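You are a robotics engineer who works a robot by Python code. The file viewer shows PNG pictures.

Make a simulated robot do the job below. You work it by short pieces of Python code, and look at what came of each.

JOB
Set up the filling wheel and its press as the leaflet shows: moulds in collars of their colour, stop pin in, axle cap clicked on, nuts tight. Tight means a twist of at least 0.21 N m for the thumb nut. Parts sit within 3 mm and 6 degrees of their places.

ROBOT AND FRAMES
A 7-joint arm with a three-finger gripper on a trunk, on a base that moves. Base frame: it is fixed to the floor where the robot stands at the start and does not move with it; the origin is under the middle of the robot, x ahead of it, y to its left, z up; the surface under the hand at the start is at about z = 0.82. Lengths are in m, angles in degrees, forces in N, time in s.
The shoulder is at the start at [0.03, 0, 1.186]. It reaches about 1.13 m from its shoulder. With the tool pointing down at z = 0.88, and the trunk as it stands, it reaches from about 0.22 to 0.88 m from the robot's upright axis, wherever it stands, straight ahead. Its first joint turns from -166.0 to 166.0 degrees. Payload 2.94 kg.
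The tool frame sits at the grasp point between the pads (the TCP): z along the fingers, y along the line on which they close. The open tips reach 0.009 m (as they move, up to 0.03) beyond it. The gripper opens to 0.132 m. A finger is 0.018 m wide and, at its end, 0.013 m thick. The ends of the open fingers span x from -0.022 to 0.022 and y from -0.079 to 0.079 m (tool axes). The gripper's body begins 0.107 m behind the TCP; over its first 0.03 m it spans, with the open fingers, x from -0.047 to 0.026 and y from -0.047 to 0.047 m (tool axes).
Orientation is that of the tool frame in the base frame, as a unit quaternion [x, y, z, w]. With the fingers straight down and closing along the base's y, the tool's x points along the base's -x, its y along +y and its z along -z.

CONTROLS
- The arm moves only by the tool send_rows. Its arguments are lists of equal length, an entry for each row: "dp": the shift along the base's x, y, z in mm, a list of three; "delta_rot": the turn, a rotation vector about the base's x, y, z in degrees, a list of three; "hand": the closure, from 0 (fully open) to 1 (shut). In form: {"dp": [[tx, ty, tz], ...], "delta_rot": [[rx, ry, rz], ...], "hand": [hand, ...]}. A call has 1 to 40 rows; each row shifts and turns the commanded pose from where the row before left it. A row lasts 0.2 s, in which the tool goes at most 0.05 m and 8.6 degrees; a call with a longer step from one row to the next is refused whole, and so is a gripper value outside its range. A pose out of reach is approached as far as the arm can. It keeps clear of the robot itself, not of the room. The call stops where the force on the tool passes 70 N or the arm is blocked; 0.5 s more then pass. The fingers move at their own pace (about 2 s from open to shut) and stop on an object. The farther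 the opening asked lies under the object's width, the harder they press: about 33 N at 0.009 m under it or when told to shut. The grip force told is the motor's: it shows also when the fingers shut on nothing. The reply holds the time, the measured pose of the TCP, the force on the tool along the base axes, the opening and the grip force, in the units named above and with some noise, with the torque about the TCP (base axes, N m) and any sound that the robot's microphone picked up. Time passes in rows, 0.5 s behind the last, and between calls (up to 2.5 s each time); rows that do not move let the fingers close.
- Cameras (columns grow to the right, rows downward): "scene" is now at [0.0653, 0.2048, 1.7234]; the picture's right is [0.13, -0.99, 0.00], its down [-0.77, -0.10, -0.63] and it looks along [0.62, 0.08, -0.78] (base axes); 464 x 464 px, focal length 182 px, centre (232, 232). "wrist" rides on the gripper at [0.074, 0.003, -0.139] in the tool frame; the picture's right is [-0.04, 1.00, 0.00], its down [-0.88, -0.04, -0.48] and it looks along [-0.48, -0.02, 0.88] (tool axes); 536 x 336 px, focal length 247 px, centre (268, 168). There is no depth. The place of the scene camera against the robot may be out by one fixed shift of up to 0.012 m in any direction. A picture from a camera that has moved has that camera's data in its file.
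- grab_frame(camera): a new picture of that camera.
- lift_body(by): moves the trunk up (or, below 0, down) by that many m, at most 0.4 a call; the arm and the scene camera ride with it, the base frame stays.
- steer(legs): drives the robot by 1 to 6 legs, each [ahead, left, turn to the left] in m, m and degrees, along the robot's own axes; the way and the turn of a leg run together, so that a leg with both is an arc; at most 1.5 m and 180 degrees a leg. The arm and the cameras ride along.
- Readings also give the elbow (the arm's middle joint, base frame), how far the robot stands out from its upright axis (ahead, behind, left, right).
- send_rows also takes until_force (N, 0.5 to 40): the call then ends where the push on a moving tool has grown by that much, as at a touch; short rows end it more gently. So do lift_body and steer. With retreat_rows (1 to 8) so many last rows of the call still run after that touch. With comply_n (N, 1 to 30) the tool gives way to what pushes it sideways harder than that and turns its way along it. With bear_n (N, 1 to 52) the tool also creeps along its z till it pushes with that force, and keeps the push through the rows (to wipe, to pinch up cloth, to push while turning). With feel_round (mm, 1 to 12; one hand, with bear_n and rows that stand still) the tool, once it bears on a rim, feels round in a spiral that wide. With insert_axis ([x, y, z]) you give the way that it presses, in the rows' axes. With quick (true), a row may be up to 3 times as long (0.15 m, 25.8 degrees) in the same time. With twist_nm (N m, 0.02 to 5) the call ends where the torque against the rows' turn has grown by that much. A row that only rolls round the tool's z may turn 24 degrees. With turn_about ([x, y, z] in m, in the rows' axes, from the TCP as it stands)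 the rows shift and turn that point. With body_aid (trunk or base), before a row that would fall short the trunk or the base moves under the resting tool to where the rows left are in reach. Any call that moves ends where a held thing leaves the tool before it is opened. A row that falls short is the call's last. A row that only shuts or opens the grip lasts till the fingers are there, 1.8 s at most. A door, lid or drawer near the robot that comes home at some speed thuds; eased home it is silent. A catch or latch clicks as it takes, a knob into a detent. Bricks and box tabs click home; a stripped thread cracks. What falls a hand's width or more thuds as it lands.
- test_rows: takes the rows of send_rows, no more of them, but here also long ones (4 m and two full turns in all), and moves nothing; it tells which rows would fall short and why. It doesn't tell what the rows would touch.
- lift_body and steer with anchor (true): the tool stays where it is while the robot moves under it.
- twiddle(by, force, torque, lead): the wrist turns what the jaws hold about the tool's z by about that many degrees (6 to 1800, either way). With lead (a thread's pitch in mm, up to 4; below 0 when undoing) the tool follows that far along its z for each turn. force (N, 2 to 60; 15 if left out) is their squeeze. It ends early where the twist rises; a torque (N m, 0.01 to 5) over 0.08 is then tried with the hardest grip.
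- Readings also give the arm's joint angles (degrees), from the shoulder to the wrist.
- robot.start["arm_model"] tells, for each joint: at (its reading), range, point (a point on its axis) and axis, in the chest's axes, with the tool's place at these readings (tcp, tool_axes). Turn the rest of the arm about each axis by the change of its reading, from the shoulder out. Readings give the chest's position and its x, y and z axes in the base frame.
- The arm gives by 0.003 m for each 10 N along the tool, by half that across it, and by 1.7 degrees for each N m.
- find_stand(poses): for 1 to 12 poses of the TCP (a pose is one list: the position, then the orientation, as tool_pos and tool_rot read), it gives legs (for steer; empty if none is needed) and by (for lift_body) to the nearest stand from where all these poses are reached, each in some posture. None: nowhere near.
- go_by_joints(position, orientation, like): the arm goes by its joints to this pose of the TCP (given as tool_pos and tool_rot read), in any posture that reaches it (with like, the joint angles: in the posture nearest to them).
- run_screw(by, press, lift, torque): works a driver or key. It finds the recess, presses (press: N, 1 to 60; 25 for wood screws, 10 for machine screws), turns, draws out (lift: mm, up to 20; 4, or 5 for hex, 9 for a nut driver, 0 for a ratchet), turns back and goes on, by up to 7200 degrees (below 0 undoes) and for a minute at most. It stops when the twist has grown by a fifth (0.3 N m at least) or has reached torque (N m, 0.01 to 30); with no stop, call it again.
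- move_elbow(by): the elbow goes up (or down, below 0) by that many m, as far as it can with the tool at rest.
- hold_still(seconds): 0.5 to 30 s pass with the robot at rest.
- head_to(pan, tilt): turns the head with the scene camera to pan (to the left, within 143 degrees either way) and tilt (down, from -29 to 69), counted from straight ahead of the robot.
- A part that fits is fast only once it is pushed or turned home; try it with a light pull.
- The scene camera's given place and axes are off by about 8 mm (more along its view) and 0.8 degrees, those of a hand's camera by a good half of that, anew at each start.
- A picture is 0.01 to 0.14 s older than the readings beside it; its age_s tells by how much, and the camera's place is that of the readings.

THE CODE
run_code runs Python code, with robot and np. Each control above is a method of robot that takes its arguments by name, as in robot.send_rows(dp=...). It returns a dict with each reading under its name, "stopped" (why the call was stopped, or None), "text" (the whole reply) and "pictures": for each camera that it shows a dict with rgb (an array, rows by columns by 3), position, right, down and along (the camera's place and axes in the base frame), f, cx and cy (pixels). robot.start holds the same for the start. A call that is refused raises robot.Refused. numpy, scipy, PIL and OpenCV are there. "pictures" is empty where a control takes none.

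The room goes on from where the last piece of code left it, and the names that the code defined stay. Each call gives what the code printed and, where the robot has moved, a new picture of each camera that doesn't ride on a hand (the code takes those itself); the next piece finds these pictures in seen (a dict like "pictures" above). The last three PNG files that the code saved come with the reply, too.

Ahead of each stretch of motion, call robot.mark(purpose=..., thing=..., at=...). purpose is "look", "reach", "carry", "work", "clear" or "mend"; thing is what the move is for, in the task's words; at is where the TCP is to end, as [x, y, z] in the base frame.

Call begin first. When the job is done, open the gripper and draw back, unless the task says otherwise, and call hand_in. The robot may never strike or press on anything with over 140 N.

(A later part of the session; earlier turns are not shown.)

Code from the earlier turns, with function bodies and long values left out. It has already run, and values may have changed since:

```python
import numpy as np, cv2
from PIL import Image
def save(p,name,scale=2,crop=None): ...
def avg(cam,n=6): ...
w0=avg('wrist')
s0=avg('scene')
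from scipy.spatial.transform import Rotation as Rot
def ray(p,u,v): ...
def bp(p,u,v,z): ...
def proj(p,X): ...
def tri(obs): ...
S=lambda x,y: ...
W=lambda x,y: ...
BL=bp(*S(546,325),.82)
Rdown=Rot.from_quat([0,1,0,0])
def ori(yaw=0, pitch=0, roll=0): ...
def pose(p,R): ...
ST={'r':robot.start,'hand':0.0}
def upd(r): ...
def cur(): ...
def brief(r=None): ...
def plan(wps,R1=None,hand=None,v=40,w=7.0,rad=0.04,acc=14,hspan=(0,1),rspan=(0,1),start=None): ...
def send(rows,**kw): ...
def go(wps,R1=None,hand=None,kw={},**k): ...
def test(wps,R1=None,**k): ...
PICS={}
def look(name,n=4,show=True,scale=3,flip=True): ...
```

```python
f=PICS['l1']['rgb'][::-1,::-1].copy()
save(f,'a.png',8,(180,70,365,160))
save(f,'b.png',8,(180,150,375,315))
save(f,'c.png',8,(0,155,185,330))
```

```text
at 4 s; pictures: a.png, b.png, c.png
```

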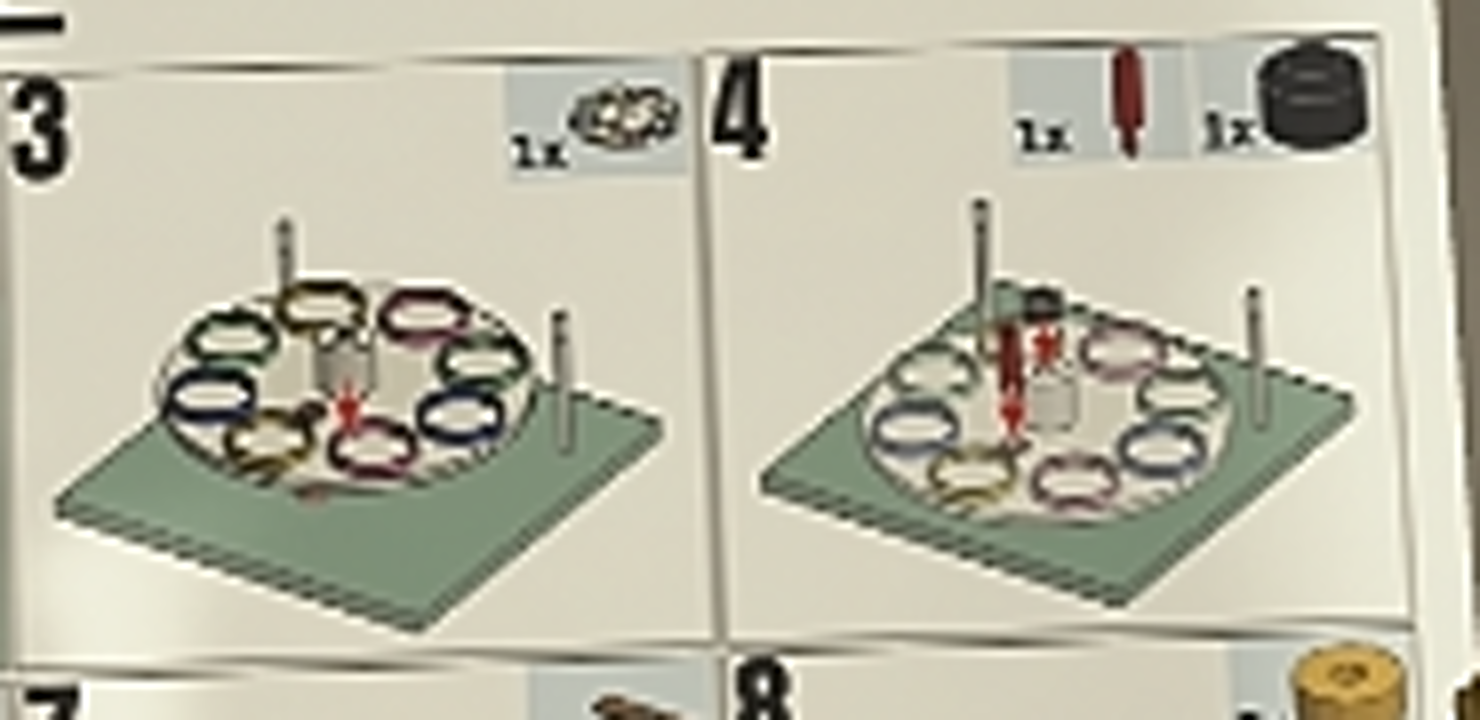

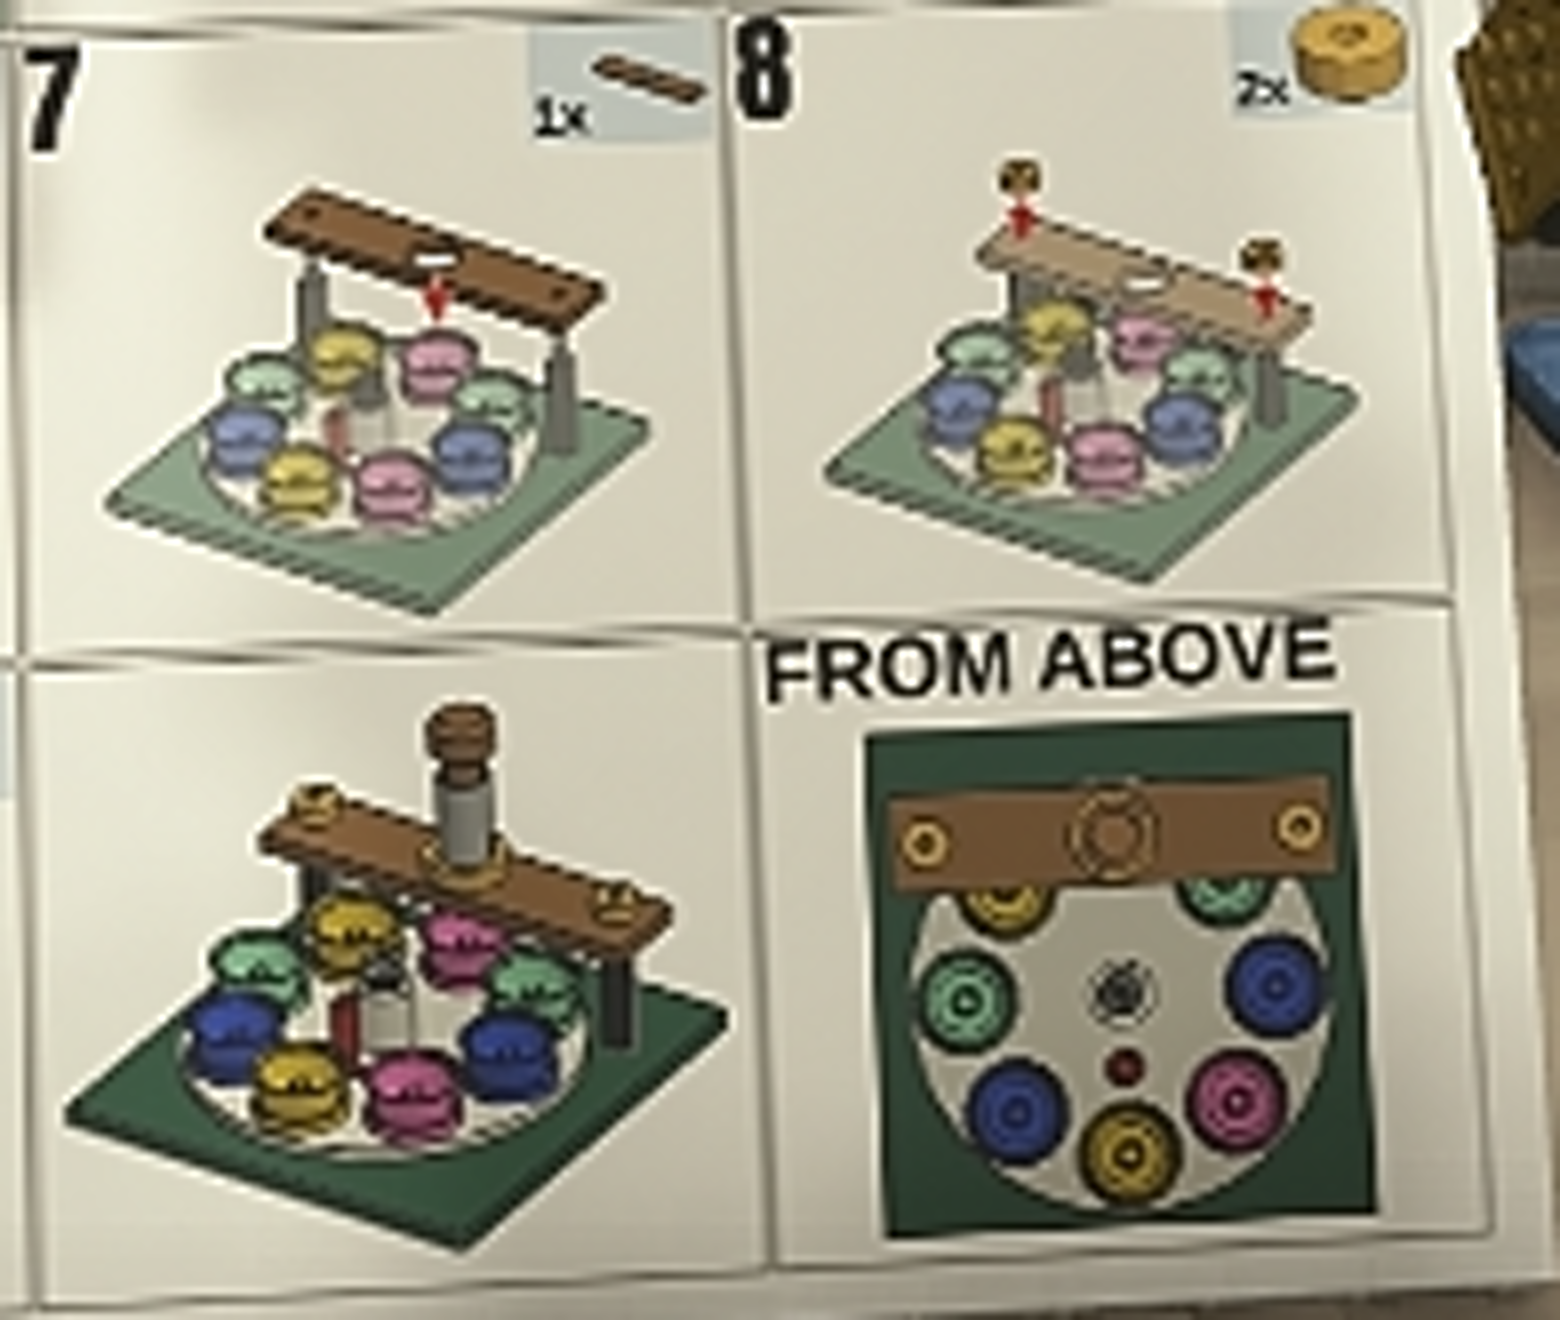

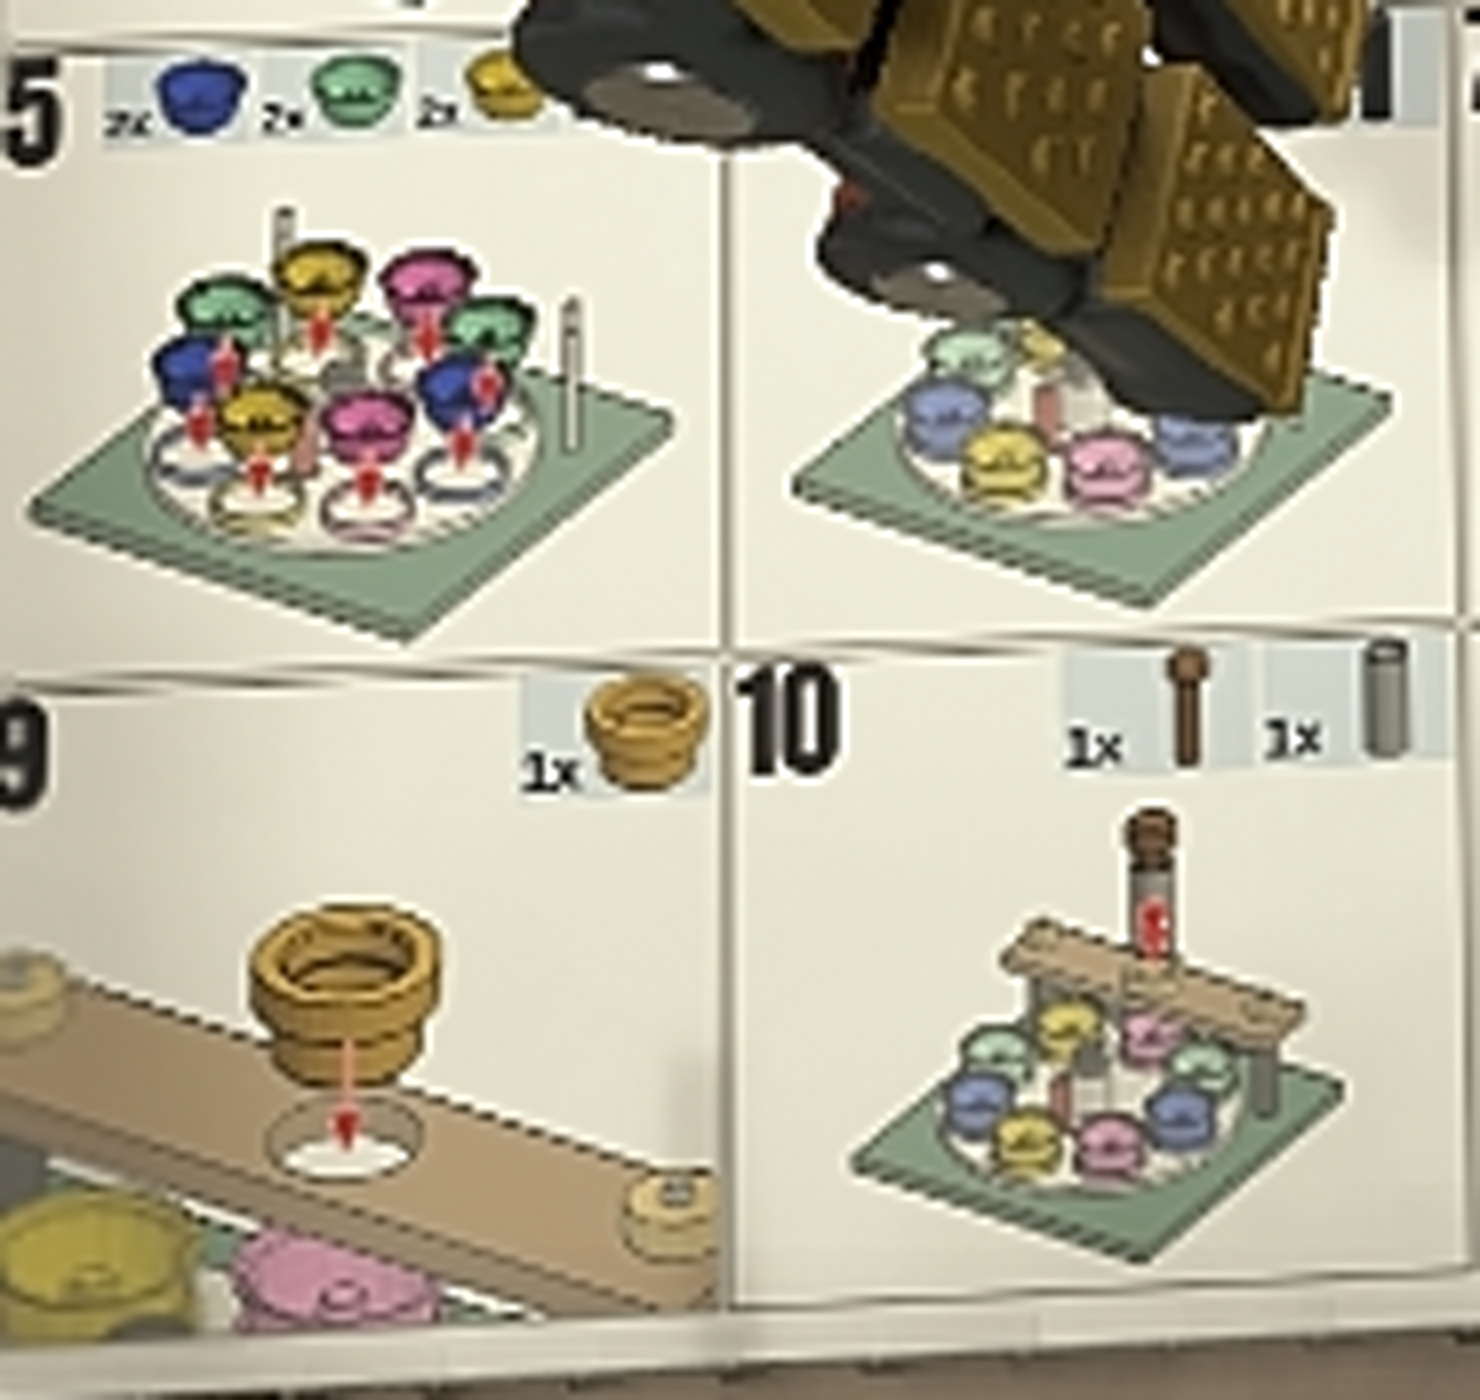

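```python
def F(name,x,y,sc=3,off=(0,0)):
    # flipped, scaled picture coords -> raw pixel coords (pixel-edge convention)
    return (PICS[name],536-(off[0]+x/sc),336-(off[1]+y/sc))
print('BR',*tri([W(729,605),F('l1',1124,931)]))
print('above TR',*tri([W(756,691),F('l1',1046,717)]))
print('above BL',*tri([W(837,612),F('l1',872,913)]))
print('TR',*tri([F('l1',1074,146),(seen['scene'],275.5,184)]))
print('plunger',*tri([W(541,793),F('l1',1420,515)]))
print('mat corner',*tri([W(667,797),F('l1',1108,573)]))
print('spring top',*tri([W(459,769),F('l1',1558,572)]))
```

```text
BR [0.7895 0.0418 0.8254] [array([-0. ,  0.2]), array([ 0. , -0.4])]
above TR [0.8233 0.0678 0.8982] [array([0.2, 0.6]), array([-0.6, -1.3])]
above BL [0.7969 0.1349 0.8314] [array([-0.1,  0.4]), array([ 0.3, -0.9])]
TR [0.941  0.0584 1.0909] [array([14.2,  4.2]), array([2.6, 1.6])]
plunger [ 0.8838 -0.105   0.9421] [array([0.3, 0.9]), array([-1.2, -1.5])]
mat corner [ 1.0063 -0.0374  0.8428] [array([0. , 0.1]), array([-0.1, -0.1])]
spring top [ 0.8945 -0.19    0.9041] [array([0.1, 0.5]), array([-0.6, -0.8])]
at 4 s; pictures: none, as the robot has not moved
```

```python
robot.mark(purpose='reach',thing='washer',at=[.81,.72,1.02])
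r=upd(robot.steer(legs=[[0.0,0.40,0],[0.05,0.165,0]])); brief(); print(r['robot x, y, heading'],r['joint angles'])
p=look('l2')
```

```text
t 7.7 pos [0.8093, 0.7211, 1.0212] ypr [  0.13 -35.06  -0.04] F [0.0, 0.4, -0.3] M [-0.01, -0.01, -0.05] open 0.1319 gf 0.1 stop None
[0.054, 0.563, 0.3] [-15.1, 17.4, 33.8, 83.7, -39.0, 13.6, 50.6]
at 8 s; pictures: scene, l2.png
```

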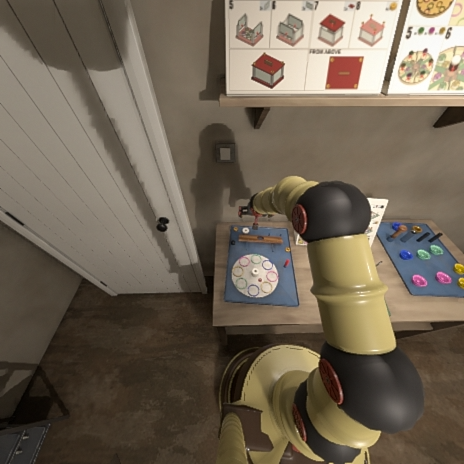

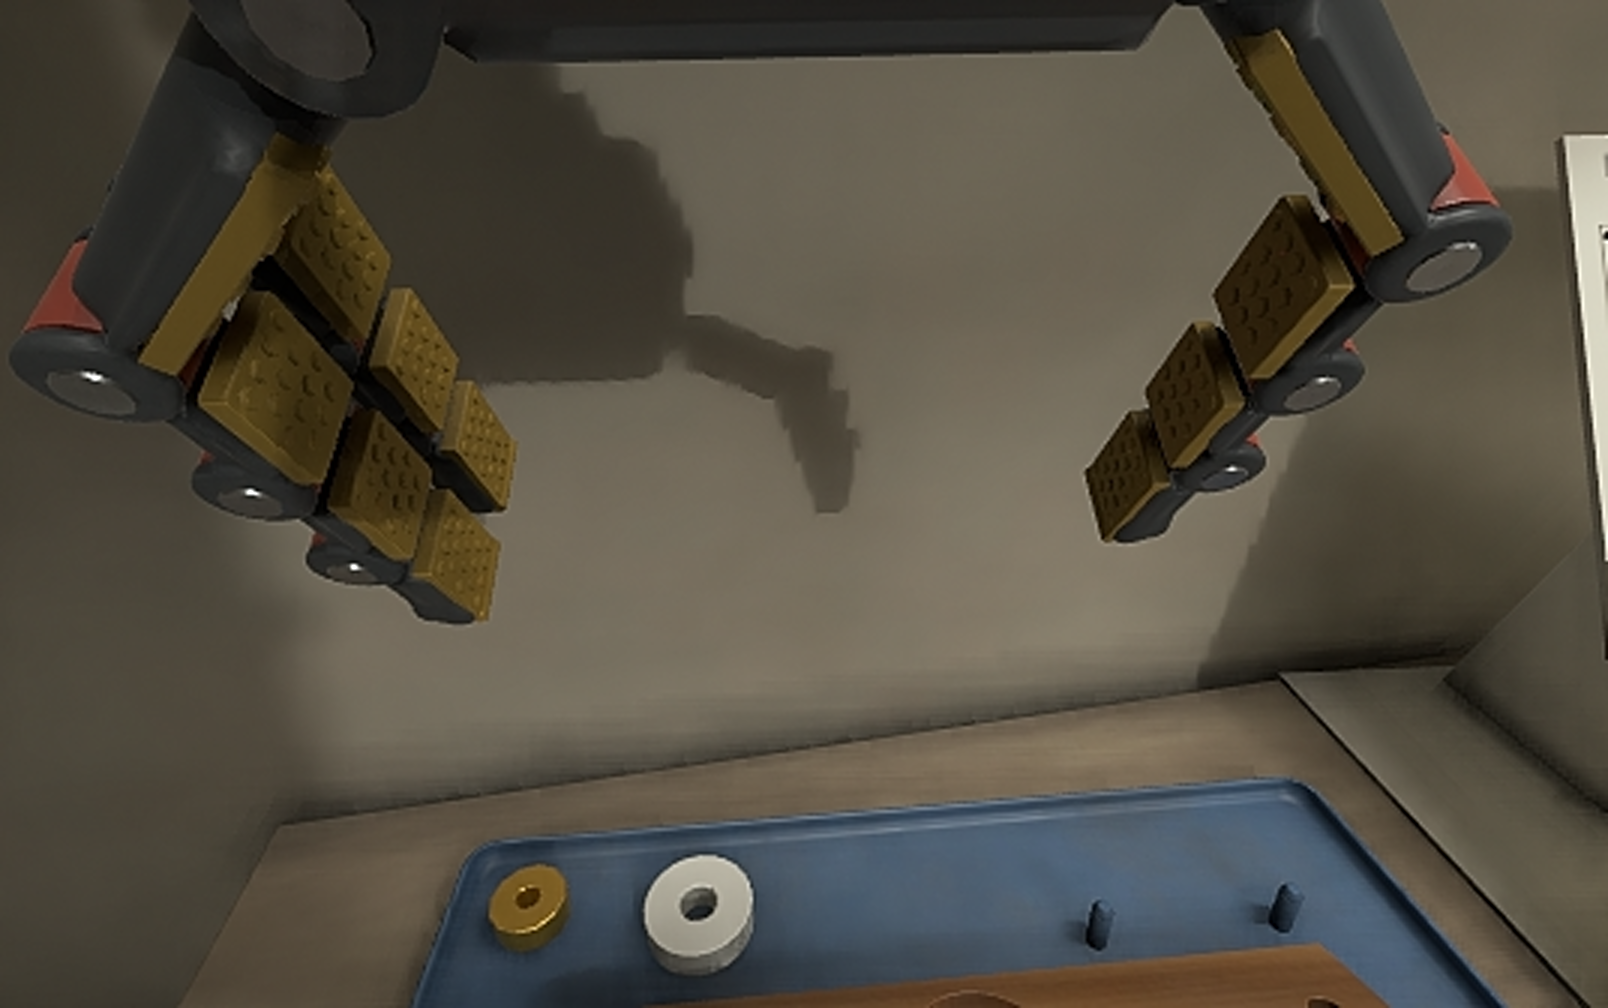

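```python
s1=avg('scene')
save(s1,'a.png',10,(205,135,305,315))
print('washer',*tri([S(331,259),F('l2',699,904)]))
print('nut1',*tri([S(286,253),F('l2',527,897)]))
print('tBL',*tri([S(215,230),F('l2',279,826)]))
print('switch',*tri([(s0,338/3,422/3),(s1,225.5,153.5)]))
print('bracket',*tri([(s0,392/3,352/3),(s1,256,128)]))
print('shelf corner',*tri([(s0,121/3,259/3),(s1,220,97)]))
for z in (.82,.83,.84): print(bp(*F('l2',699,904),z),bp(*F('l2',279,826),z),bp(*F('l2',1281,674),z))
```

```text
washer [0.8124 0.7578 0.881 ] [array([ 0.3, -0.8]), array([ 1.7, -6.4])]
nut1 [0.8024 0.8057 0.8982] [array([ 0.6, -1. ]), array([ 5. , -9.7])]
tBL [ 1.7687  1.7997 -0.1435] [array([0.3, 0.3]), array([0.8, 0.5])]
switch [0.8874 0.9011 1.3121] [array([-0.,  0.]), array([ 0., -0.])]
bracket [0.9167 0.778  1.4114] [array([-0.1, -0.4]), array([-0.1,  0.4])]
shelf corner [0.6785 0.8759 1.5726] [array([-0.4, -0.9]), array([-0. ,  1.1])]
[0.862  0.7664 0.82  ] [0.9099 0.9599 0.82  ] [0.9823 0.4578 0.82  ]
[0.8549 0.7648 0.83  ] [0.9011 0.9513 0.83  ] [0.9708 0.4675 0.83  ]
[0.8478 0.7632 0.84  ] [0.8922 0.9426 0.84  ] [0.9593 0.4772 0.84  ]
at 8 s; pictures: a.png
```

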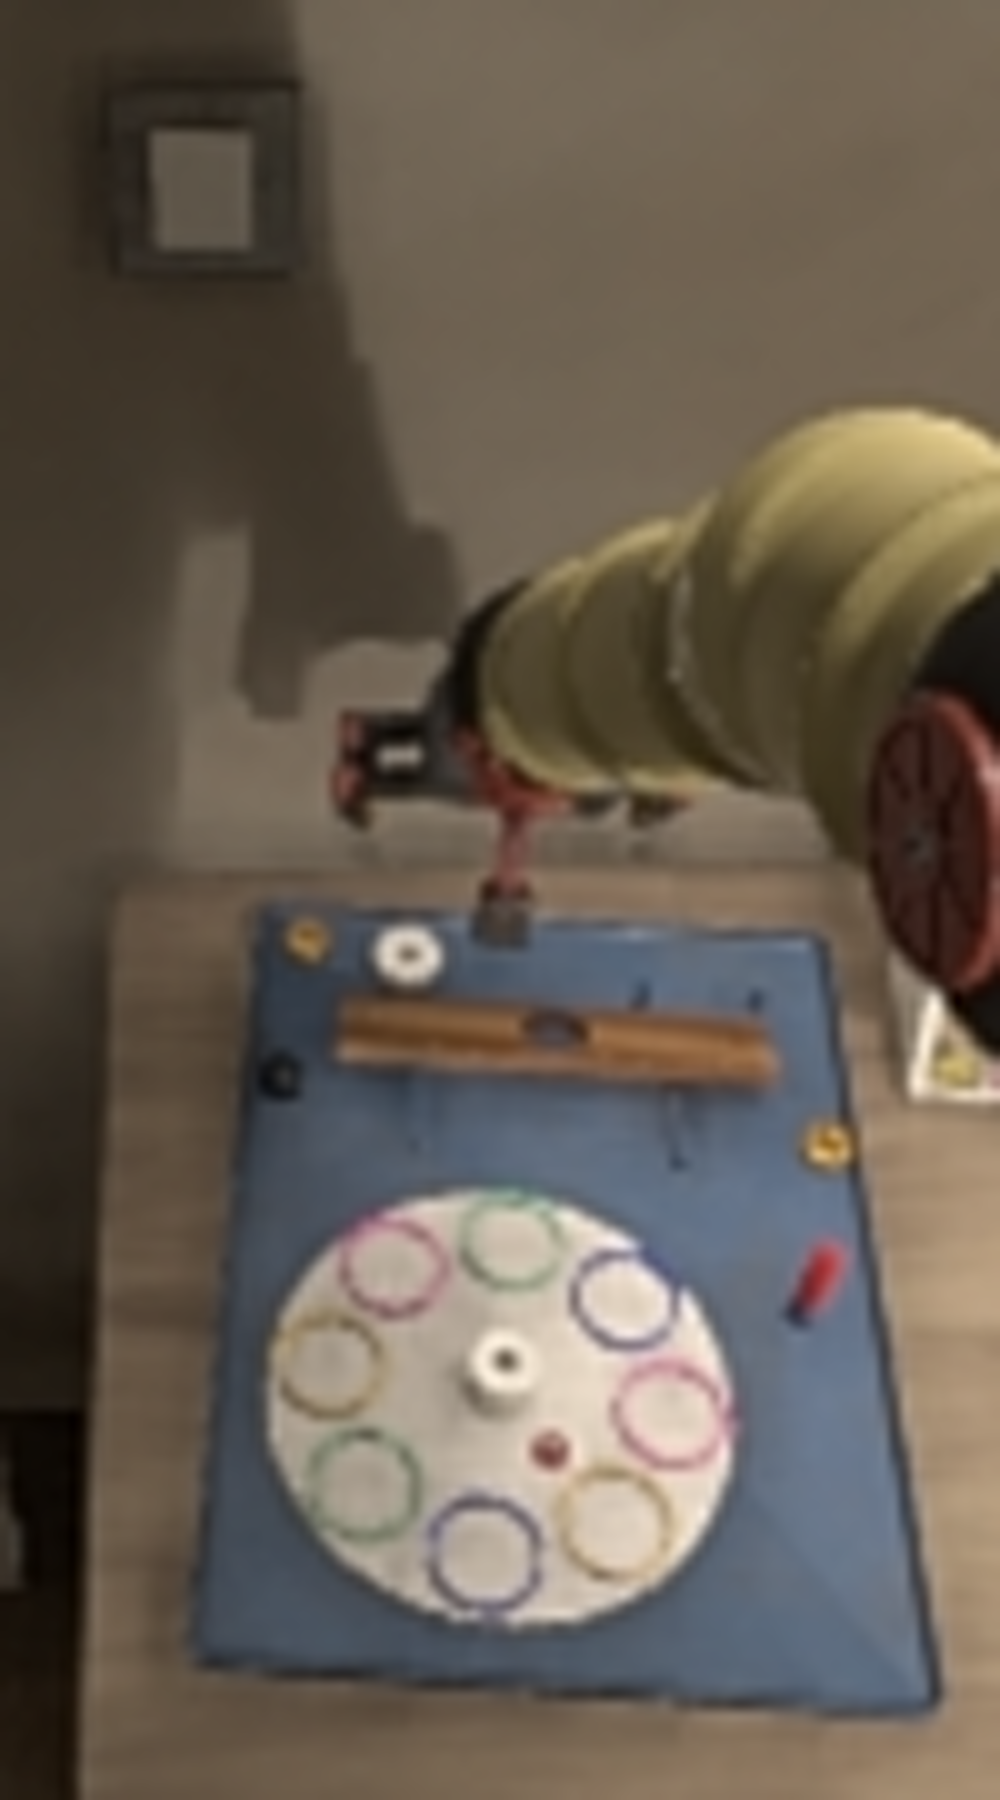

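```python
robot.mark(purpose='reach',thing='washer',at=[.81,.762,.96])
test([[.81,.762,.96],[.848,.763,.85]],ori(5))
r=go([[.81,.762,.96]],ori(5),hand=0.5)
print(r['joint angles'])
p=look('a1')
```

```text
every row is in reach
t 9.6 pos [0.8094, 0.7612, 0.961] ypr [ 5.04 -0.02  0.46] F [0.7, 0.9, 0.3] M [0.0, -0.04, -0.02] open 0.0658 gf 0.0 stop None
   | joints allow a turn about the tool's z of: [160.0, -180.0]
[-14.9, 47.0, 11.6, 63.4, 0.5, 57.6, 9.7]
at 10 s; pictures: scene, a1.png
```

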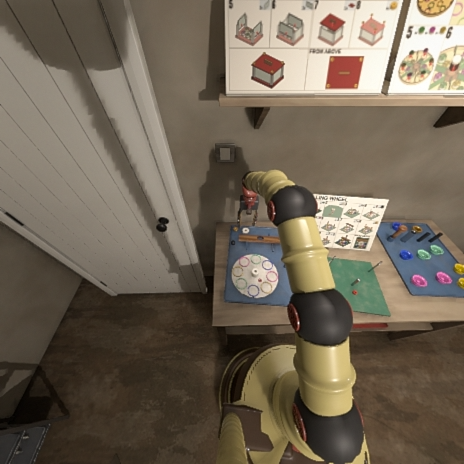

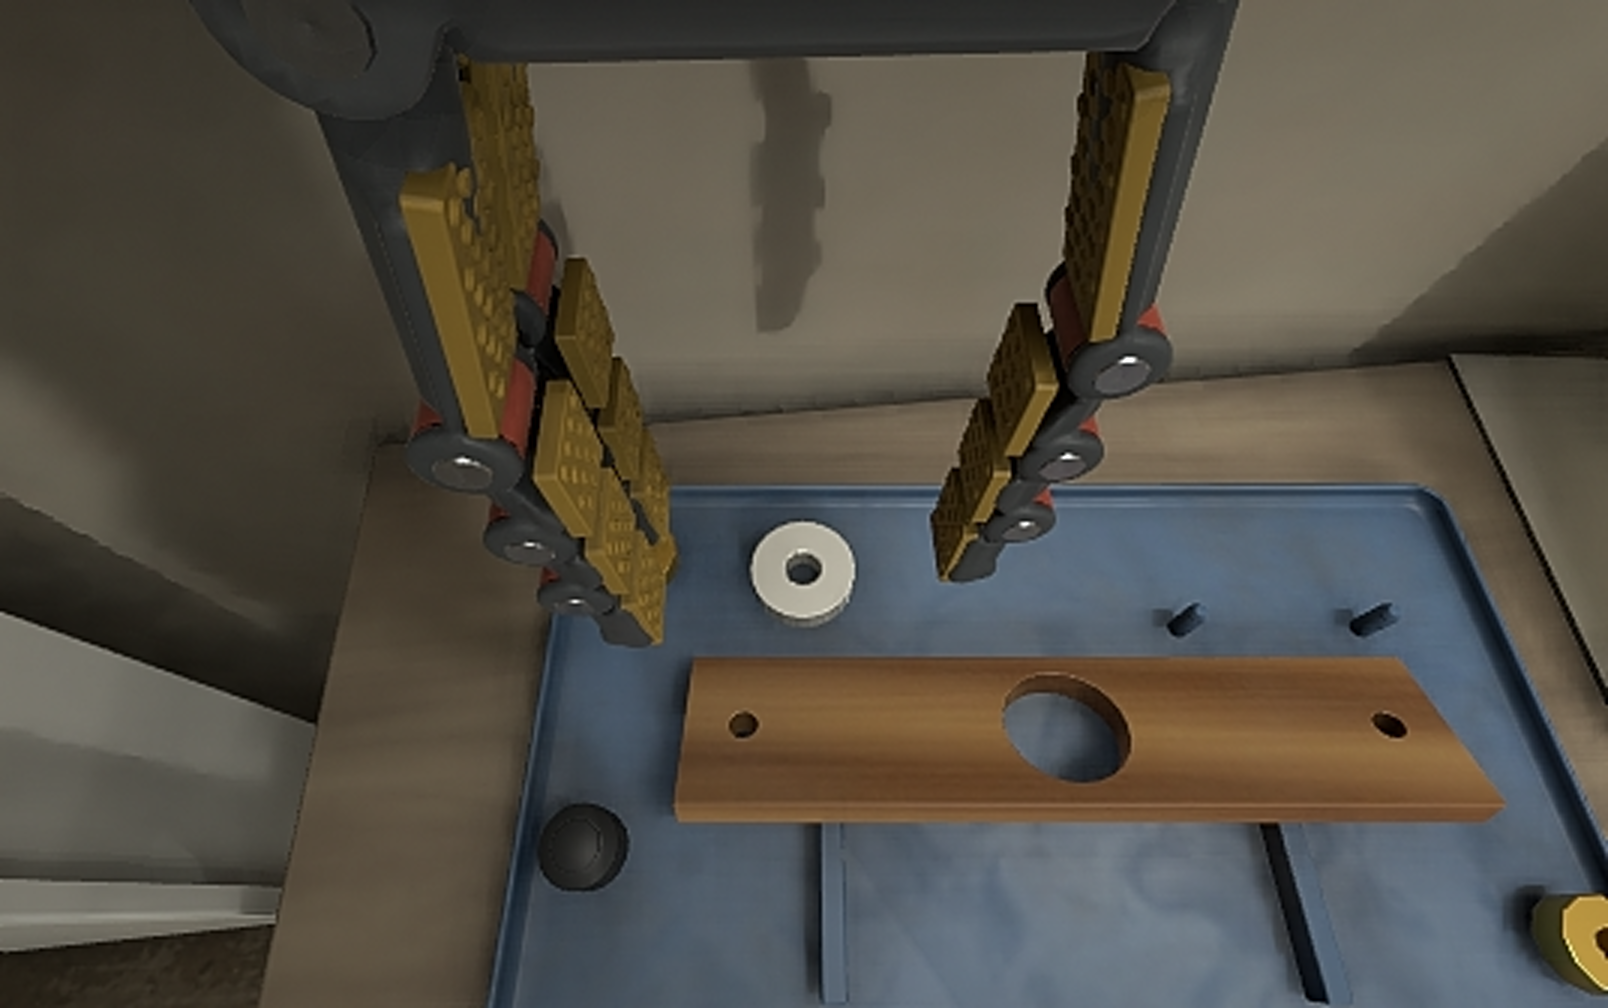

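```python
def camtool(p):
    R=Rot.from_quat(p['tq']).inv()
    q=dict(p); q['position']=R.apply(p['position']-p['tp'])
    for k in ('right','down','along'): q[k]=R.apply(p[k])
    return q
for n in ('w0','l1','l2','a1'):
    q=camtool(PICS[n]); print(n,q['position'],q['right'],q['down'],q['along'])
def bpt(name,x,y,ax,val,sc=3,off=(0,0)):
    p,u,v=F(name,x,y,sc,off); o,d=ray(camtool(p),u,v); return o+d*(val-o[ax])/d[ax]
for x,y,s in [(487,620,1),(500,543,1),(505,510,1),(517,441,1),(1104,541,-1),(1087,471,-1)]:
    print(bpt('l2',x,y,1,s*.066))
for x,y,s in [(661,643,1),(941,580,-1),(931,517,-1)]:
    print(bpt('a1',x,y,1,s*.033))
print('washer',*tri([F('l2',699,904),F('a1',803,568)]))
print('peg1',*tri([F('l2',1102,903),F('a1',1193,608)]))
print('peg2',*tri([F('l2',1289,887),F('a1',1387,609)]))
print('stand corner',*tri([F('l2',1281,674),F('a1',1450,356)]))
print('tBL',*tri([F('l2',279,826),F('a1',377,447)]))
print('bridge FR',*tri([F('l2',1319,945),F('a1',1399,659)]))
save(PICS['l2']['rgb'][::-1,::-1].copy(),'a.png',10,(100,120,200,220))
save(PICS['a1']['rgb'][::-1,::-1].copy(),'b.png',10,(190,150,350,230))
```

```text
w0 [ 0.0752  0.0041 -0.1393] [-0.0421  0.9991  0.0005] [-0.8781 -0.0368 -0.477 ] [-0.4766 -0.0205  0.8789]
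l1 [ 0.0739  0.0053 -0.1387] [-0.0439  0.999  -0.0005] [-0.8783 -0.0389 -0.4765] [-0.476  -0.0205  0.8792]
l2 [ 0.0746  0.0029 -0.1404] [-0.0444  0.999  -0.0018] [-0.879  -0.0401 -0.4752] [-0.475  -0.0195  0.8798]
a1 [ 0.0723  0.003  -0.1392] [-0.0433  0.9991  0.0014] [-0.8801 -0.0374 -0.4734] [-0.4728 -0.0218  0.8808]
[0.0202 0.066  0.005 ]
[0.0026 0.066  0.0051]
[-0.0054  0.066   0.0049]
[-0.0238  0.066   0.0052]
[ 0.007  -0.066   0.0075]
[-0.0106 -0.066   0.0069]
[0.0188 0.033  0.0246]
[ 0.0057 -0.033   0.026 ]
[-0.012  -0.033   0.0273]
washer [0.8513 0.764  0.8351] [array([-0.,  0.]), array([ 0., -0.])]
peg1 [0.8403 0.6173 0.8389] [array([ 1. , -0.8]), array([-1.3,  0.5])]
peg2 [0.8423 0.5471 0.8401] [array([ 0.8, -0.6]), array([-1.1,  0.4])]
stand corner [0.982  0.4586 0.8191] [array([ 0.5, -0.5]), array([-1. ,  0.5])]
tBL [0.9054 0.9549 0.8252] [array([-0.4,  0.1]), array([ 0.4, -0.1])]
bridge FR [0.8252 0.5448 0.8336] [array([ 0.2, -0.1]), array([-0.3,  0.1])]
at 10 s; pictures: a.png, b.png
```

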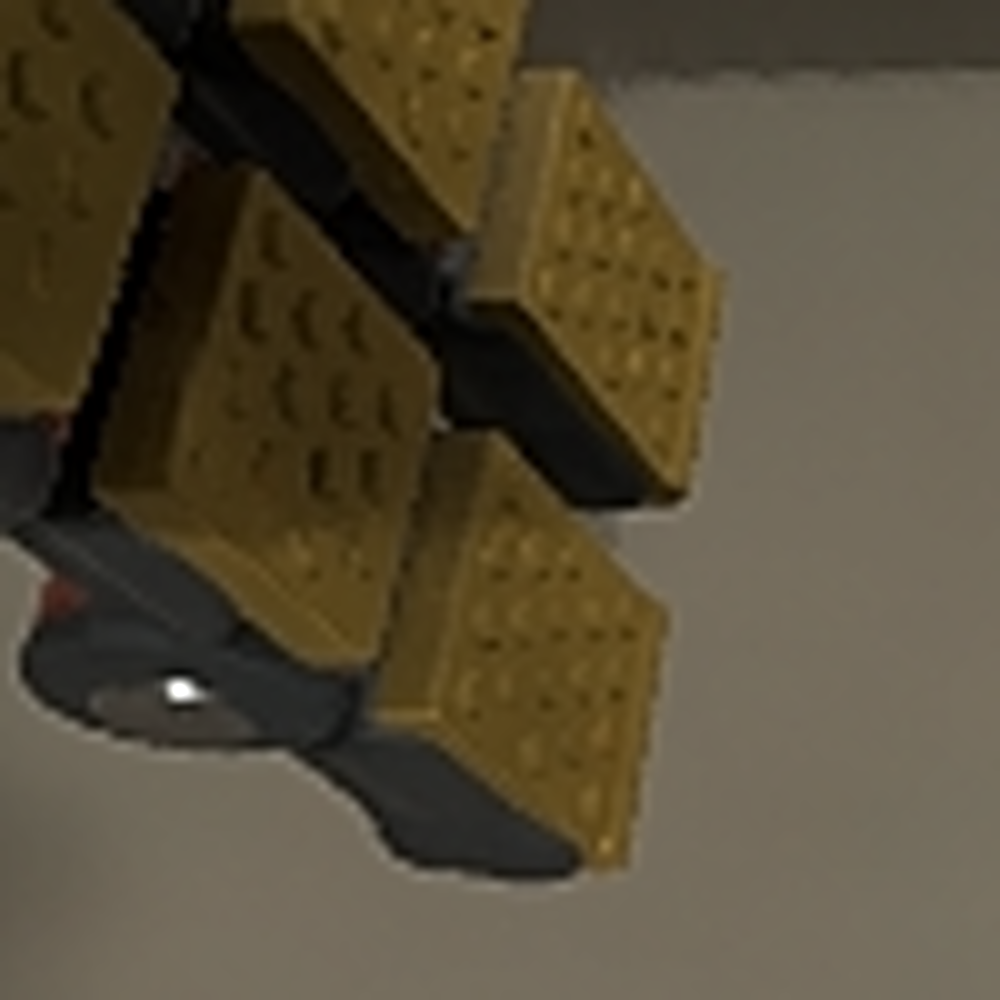

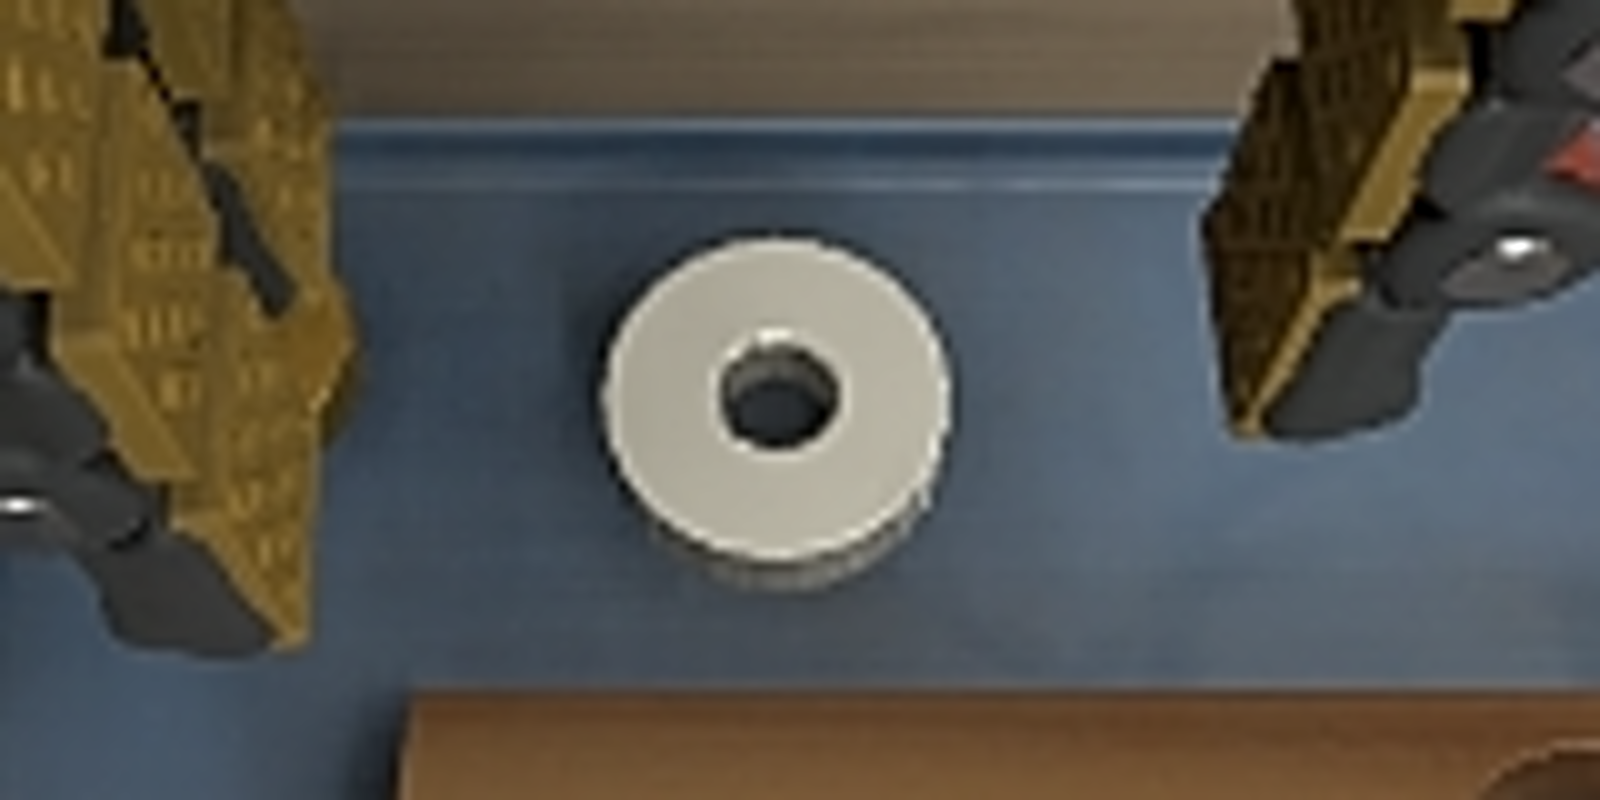

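```python
for i in range(6):
    r=robot.grab_frame(camera='wrist');q=r['pictures']['wrist'];print(q['position'].tolist(),q['along'].tolist(),q['age_s'],q['f'])
print(ST['r']['tool_pos'],ST['r']['tool_rot'])
print(r['text'], r['taken'] if 'taken' in r else None)
import os;print(os.listdir('.'))
```

```text
[0.7372, 0.7567, 1.1002] [0.4726, 0.0269, -0.8808] 0.08 247.4
[0.7372, 0.7567, 1.1002] [0.4726, 0.0269, -0.8808] 0.08 247.4
[0.7372, 0.7567, 1.1002] [0.4726, 0.0269, -0.8808] 0.08 247.4
[0.7372, 0.7567, 1.1002] [0.4726, 0.0269, -0.8808] 0.08 247.4
[0.7372, 0.7567, 1.1002] [0.4726, 0.0269, -0.8808] 0.08 247.4
[0.7372, 0.7567, 1.1002] [0.4726, 0.0269, -0.8808] 0.08 247.4
[0.8094, 0.7612, 0.961] [-0.044, 0.999, 0.004, 0.0]
taken 
['l1.png', 'a1.png', 'now.json', '.link', 's0.png', 'l2.png', '.new', 'a.png', '.mark', 'c.png', '.shown', 'printed.txt', 'w0.png', 'pics', 'b.png']
at 10 s; pictures: none, as the robot has not moved
```

```python
for i in range(4):
    r=upd(robot.hold_still(seconds=0.5));q=robot.grab_frame(camera='wrist')['pictures']['wrist']
    print(r['tool_pos'],r['tool_rot'],r['ft_force'],r['moment'],r['opening'],r['robot x, y, heading'],r['joint angles'],q['position'].tolist(),q['along'].tolist(),q['right'].tolist())
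a=robot.grab_frame(camera='wrist')['pictures']['wrist']['rgb'].astype(float);b=robot.grab_frame(camera='wrist')['pictures']['wrist']['rgb'].astype(float)
print(np.abs(a-b).mean(),np.abs(a-PICS['a1']['rgb']).mean())
```

```text
[0.8093, 0.7612, 0.9605] [-0.044, 0.999, 0.003, -0.001] [-0.2, 0.2, -0.1] [-0.02, -0.02, 0.03] 0.0658 [0.054, 0.5627, 0.3] [-14.9, 47.0, 11.7, 63.4, 0.5, 57.5, 9.8] [0.737, 0.7567, 1.0997] [0.4732, 0.0267, -0.8805] [-0.0444, 0.999, 0.0065]
[0.8092, 0.7612, 0.9605] [-0.044, 0.999, 0.003, -0.001] [0.1, 1.7, -0.5] [-0.01, -0.03, -0.01] 0.0658 [0.054, 0.5627, 0.3] [-14.9, 47.0, 11.7, 63.5, 0.5, 57.4, 9.8] [0.7369, 0.7567, 1.0997] [0.4733, 0.0266, -0.8804] [-0.0443, 0.999, 0.0064]
[0.8092, 0.7612, 0.9605] [-0.044, 0.999, 0.003, -0.001] [0.0, -0.1, -1.4] [0.01, 0.03, -0.01] 0.0658 [0.054, 0.5627, 0.3] [-14.9, 47.0, 11.7, 63.5, 0.5, 57.4, 9.8] [0.7369, 0.7567, 1.0997] [0.4734, 0.0266, -0.8804] [-0.0443, 0.999, 0.0064]
[0.8092, 0.7612, 0.9605] [-0.044, 0.999, 0.003, -0.001] [0.0, 0.6, -1.2] [0.03, -0.01, 0.03] 0.0658 [0.054, 0.5627, 0.3] [-14.9, 47.0, 11.7, 63.5, 0.5, 57.4, 9.8] [0.7369, 0.7567, 1.0997] [0.4734, 0.0266, -0.8804] [-0.0443, 0.999, 0.0064]
1.896451522151149 5.350172500592277
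at 12 s; pictures: scene
```

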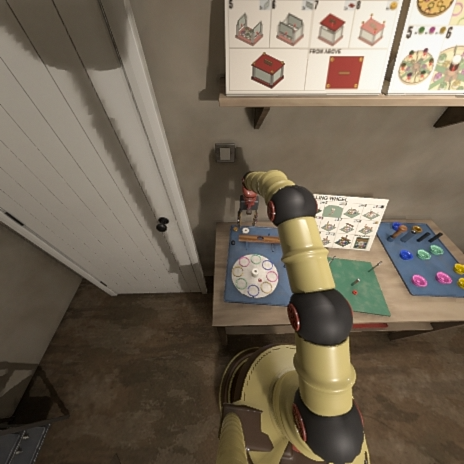

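```python
from scipy.ndimage import map_coordinates,gaussian_filter
from scipy.optimize import least_squares
def camR(p):
    M=np.stack([p['right'],p['down'],p['along']],1);U,_,Vt=np.linalg.svd(M);return U@Vt
RM=Rot.from_matrix(np.stack([camR(camtool(PICS[n])) for n in ('w0','l1','l2','a1')])).mean()
MT=np.array([.076,.003,-.1375])
def ctool(p):
    Rt=Rot.from_matrix(camR(p))*RM.inv(); return p['position']-Rt.apply(MT),Rt
def intool(p,X):
    t,R=ctool(p); return R.inv().apply(np.asarray(X)-t)
def edges(p,c,r,arc=(0,360),n=60,w=2.5,pol=0,ch=None,minc=6):
    im=p['rgb'].astype(float)
    th=np.radians(np.linspace(arc[0],arc[1],n,endpoint=False))
    X=np.array(c)+r*np.stack([np.cos(th),np.sin(th),0*th],1)
    uv=proj(p,X); uv2=proj(p,X+1e-4*np.stack([-np.sin(th),np.cos(th),0*th],1))
    t=uv2-uv;t/=np.linalg.norm(t,axis=1)[:,None];nr=np.stack([t[:,1],-t[:,0]],1)
    nr*=np.sign(((uv-proj(p,c))*nr).sum(1))[:,None]
    s=np.arange(-w-.5,w+.51,.1);out=[]
    for a,b in zip(uv,nr):
        q=a+s[:,None]*b-.5
        pr=np.stack([map_coordinates(im[...,k],[q[:,1],q[:,0]],order=1,mode='nearest') for k in range(3)],1)
        pr=gaussian_filter(pr,(4,0),mode='nearest');g=np.gradient(pr,axis=0)*10
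        gg=np.linalg.norm(g,axis=1)/1.73 if pol==0 else pol*(g@(np.array(ch) if ch is not None else np.ones(3)/3))
        gg[:5]=0;gg[-5:]=0;i=gg.argmax()
        if gg[i]>minc and 5<i<len(s)-6: out.append(a+s[i]*b)
    return np.array(out).reshape(-1,2)
def bpn(p,uv,z):
    d=p['along']+np.outer((uv[:,0]-p['cx'])/p['f'],p['right'])+np.outer((uv[:,1]-p['cy'])/p['f'],p['down'])
    return p['position']+d*((z-p['position'][2])/d[:,2])[:,None]
def circ(ps,c,r,fixz=True,fixr=False,arcs=None,it=3,w=2.5,dbg=None,**k):
    if isinstance(ps,dict): ps=[ps]
    c=np.array(c,float);r0=r
    for j in range(it):
        E=[np.vstack([edges(p,c,r,arc=a,w=w if j==0 else min(w,1.5),n=max(8,int((a[1]-a[0])/6)),**k) for a in (arcs or [(0,360)])]) for p in ps]
        def res(x):
            z=c[2] if fixz else x[2];rr=r0 if fixr else x[3]
            return np.concatenate([(np.linalg.norm(bpn(p,e,z)[:,:2]-x[:2],axis=1)-rr)*p['f']/np.linalg.norm(p['position']-c) for p,e in zip(ps,E)])
        o=least_squares(res,np.r_[c,r],loss='cauchy',f_scale=.25,x_scale=.001)
        c=np.r_[o.x[:2],c[2] if fixz else o.x[2]];r=r0 if fixr else o.x[3]
    print('circle',np.round(c,4),'r %.4f'%r,'n',len(o.fun),'med px %.2f'%np.median(np.abs(o.fun)))
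    if dbg: draw(ps[-1],[(c,r)],dbg,pts=E[-1])
    return c,r
def draw(p,circles,name,pts=None,pad=14,sc=None,marks=None):
    th=np.linspace(0,2*np.pi,48)
    UV=[proj(p,np.array(c)+r*np.stack([np.cos(th),np.sin(th),0*th],1)) for c,r in circles]
    A=np.vstack(UV);x0,y0=np.maximum(np.floor(A.min(0)-pad),0).astype(int);x1,y1=np.ceil(A.max(0)+pad).astype(int)
    im=p['rgb'][y0:y1,x0:x1];sc=sc or int(np.clip(900/max(im.shape[:2]),2,16))
    im=cv2.resize(im,None,fx=sc,fy=sc,interpolation=cv2.INTER_CUBIC)
    for uv in UV:
        for q in (uv-[x0,y0])*sc: cv2.circle(im,tuple(int(t) for t in q),2,(255,0,0),-1)
    if pts is not None:
        for q in (pts-[x0,y0])*sc: cv2.circle(im,tuple(int(t) for t in q),2,(0,255,0),-1)
    Image.fromarray(im[::-1,::-1].copy()).save(name)
def zoom(name,X,half=25,out='z.png',sc=None,gain=1):
    p=PICS[name];u,v=proj(p,X) if len(X)==3 else (536-X[0]/3,336-X[1]/3)
    f=p['rgb'][::-1,::-1];x0=int(max(0,536-u-half));y0=int(max(0,336-v-half));sc=sc or int(900/(2*half))
    save(np.clip(255*(f/255.)**(1/gain),0,255).astype(np.uint8),out,sc,(x0,y0,x0+2*half,y0+2*half));print(out,'sc',sc,'off',(x0,y0))
p=look('a1',show=False)
print(ctool(p)[0],p['tp'])
c,r_=circ([PICS['l2'],p],[.8513,.764,.835],.02,fixz=False,pol=-1,dbg='a.png')
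circ([PICS['l2'],p],c,.007,fixz=False,pol=1)
circ(p,c-[0,0,.012],r_,fixr=True,arcs=[(140,220)],pol=-1,w=1.5)
print(intool(p,c))
```

```text
[0.8126 0.7612 0.9621] [0.8092 0.7612 0.9605]
circle [0.8487 0.7635 0.8394] r 0.0199 n 119 med px 0.12
circle [0.8488 0.7634 0.8388] r 0.0067 n 120 med px 0.13
circle [0.8493 0.7634 0.8274] r 0.0199 n 10 med px 0.10
[-0.0363 -0.0017  0.1226]
at 12 s; pictures: a.png
```

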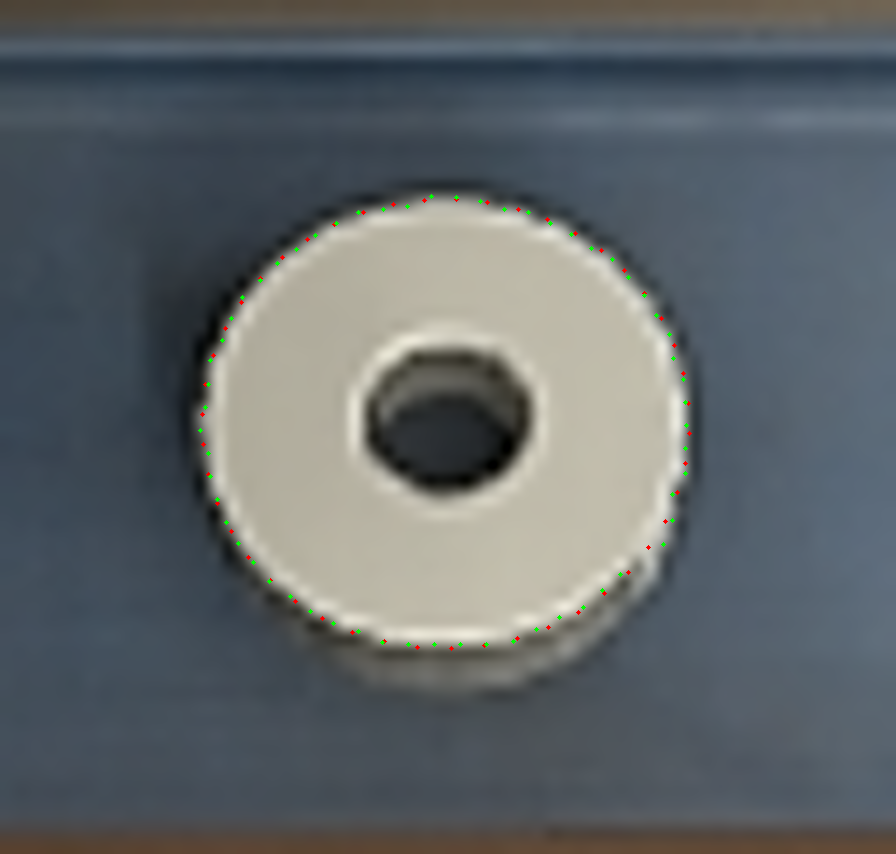

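```python
def cur():
    p=robot.grab_frame(camera='wrist')['pictures']['wrist']
    return ctool(p)
def H(w): return float(np.clip(1-w/.1319,0,1))
def where():
    t,R=cur();print('ctool',np.round(t,4),np.round((R*Rdown.inv()).as_euler('ZYX',degrees=True),2))
robot.mark(purpose='reach',thing='washer',at=[.849,.7635,.857])
r=go([[.849,.7635,.925],[.849,.7635,.89]],ori(5),hand=H(.058),v=30)
where()
p=look('a2')
c,r_=circ([PICS['a1'],p],c,.02,fixz=False,pol=-1,w=5)
circ([PICS['l2'],PICS['a1'],p],c,.02,fixz=False,pol=-1)
print(intool(p,c))
```

```text
t 13.1 pos [0.8462, 0.7638, 0.8896] ypr [ 5.04 -0.1  -0.23] F [-1.2, 0.0, -0.1] M [-0.02, -0.02, -0.02] open 0.0582 gf 0.1 stop None
   | joints allow a turn about the tool's z of: [160.0, -180.0]
ctool [0.848  0.7648 0.8901] [ 5.09 -0.15 -0.3 ]
circle [0.8444 0.7645 0.8487] r 0.0186 n 115 med px 0.22
circle [0.8487 0.7636 0.8393] r 0.0199 n 168 med px 0.20
[0.0037 0.0003 0.0414]
at 13 s; pictures: scene, a2.png
```

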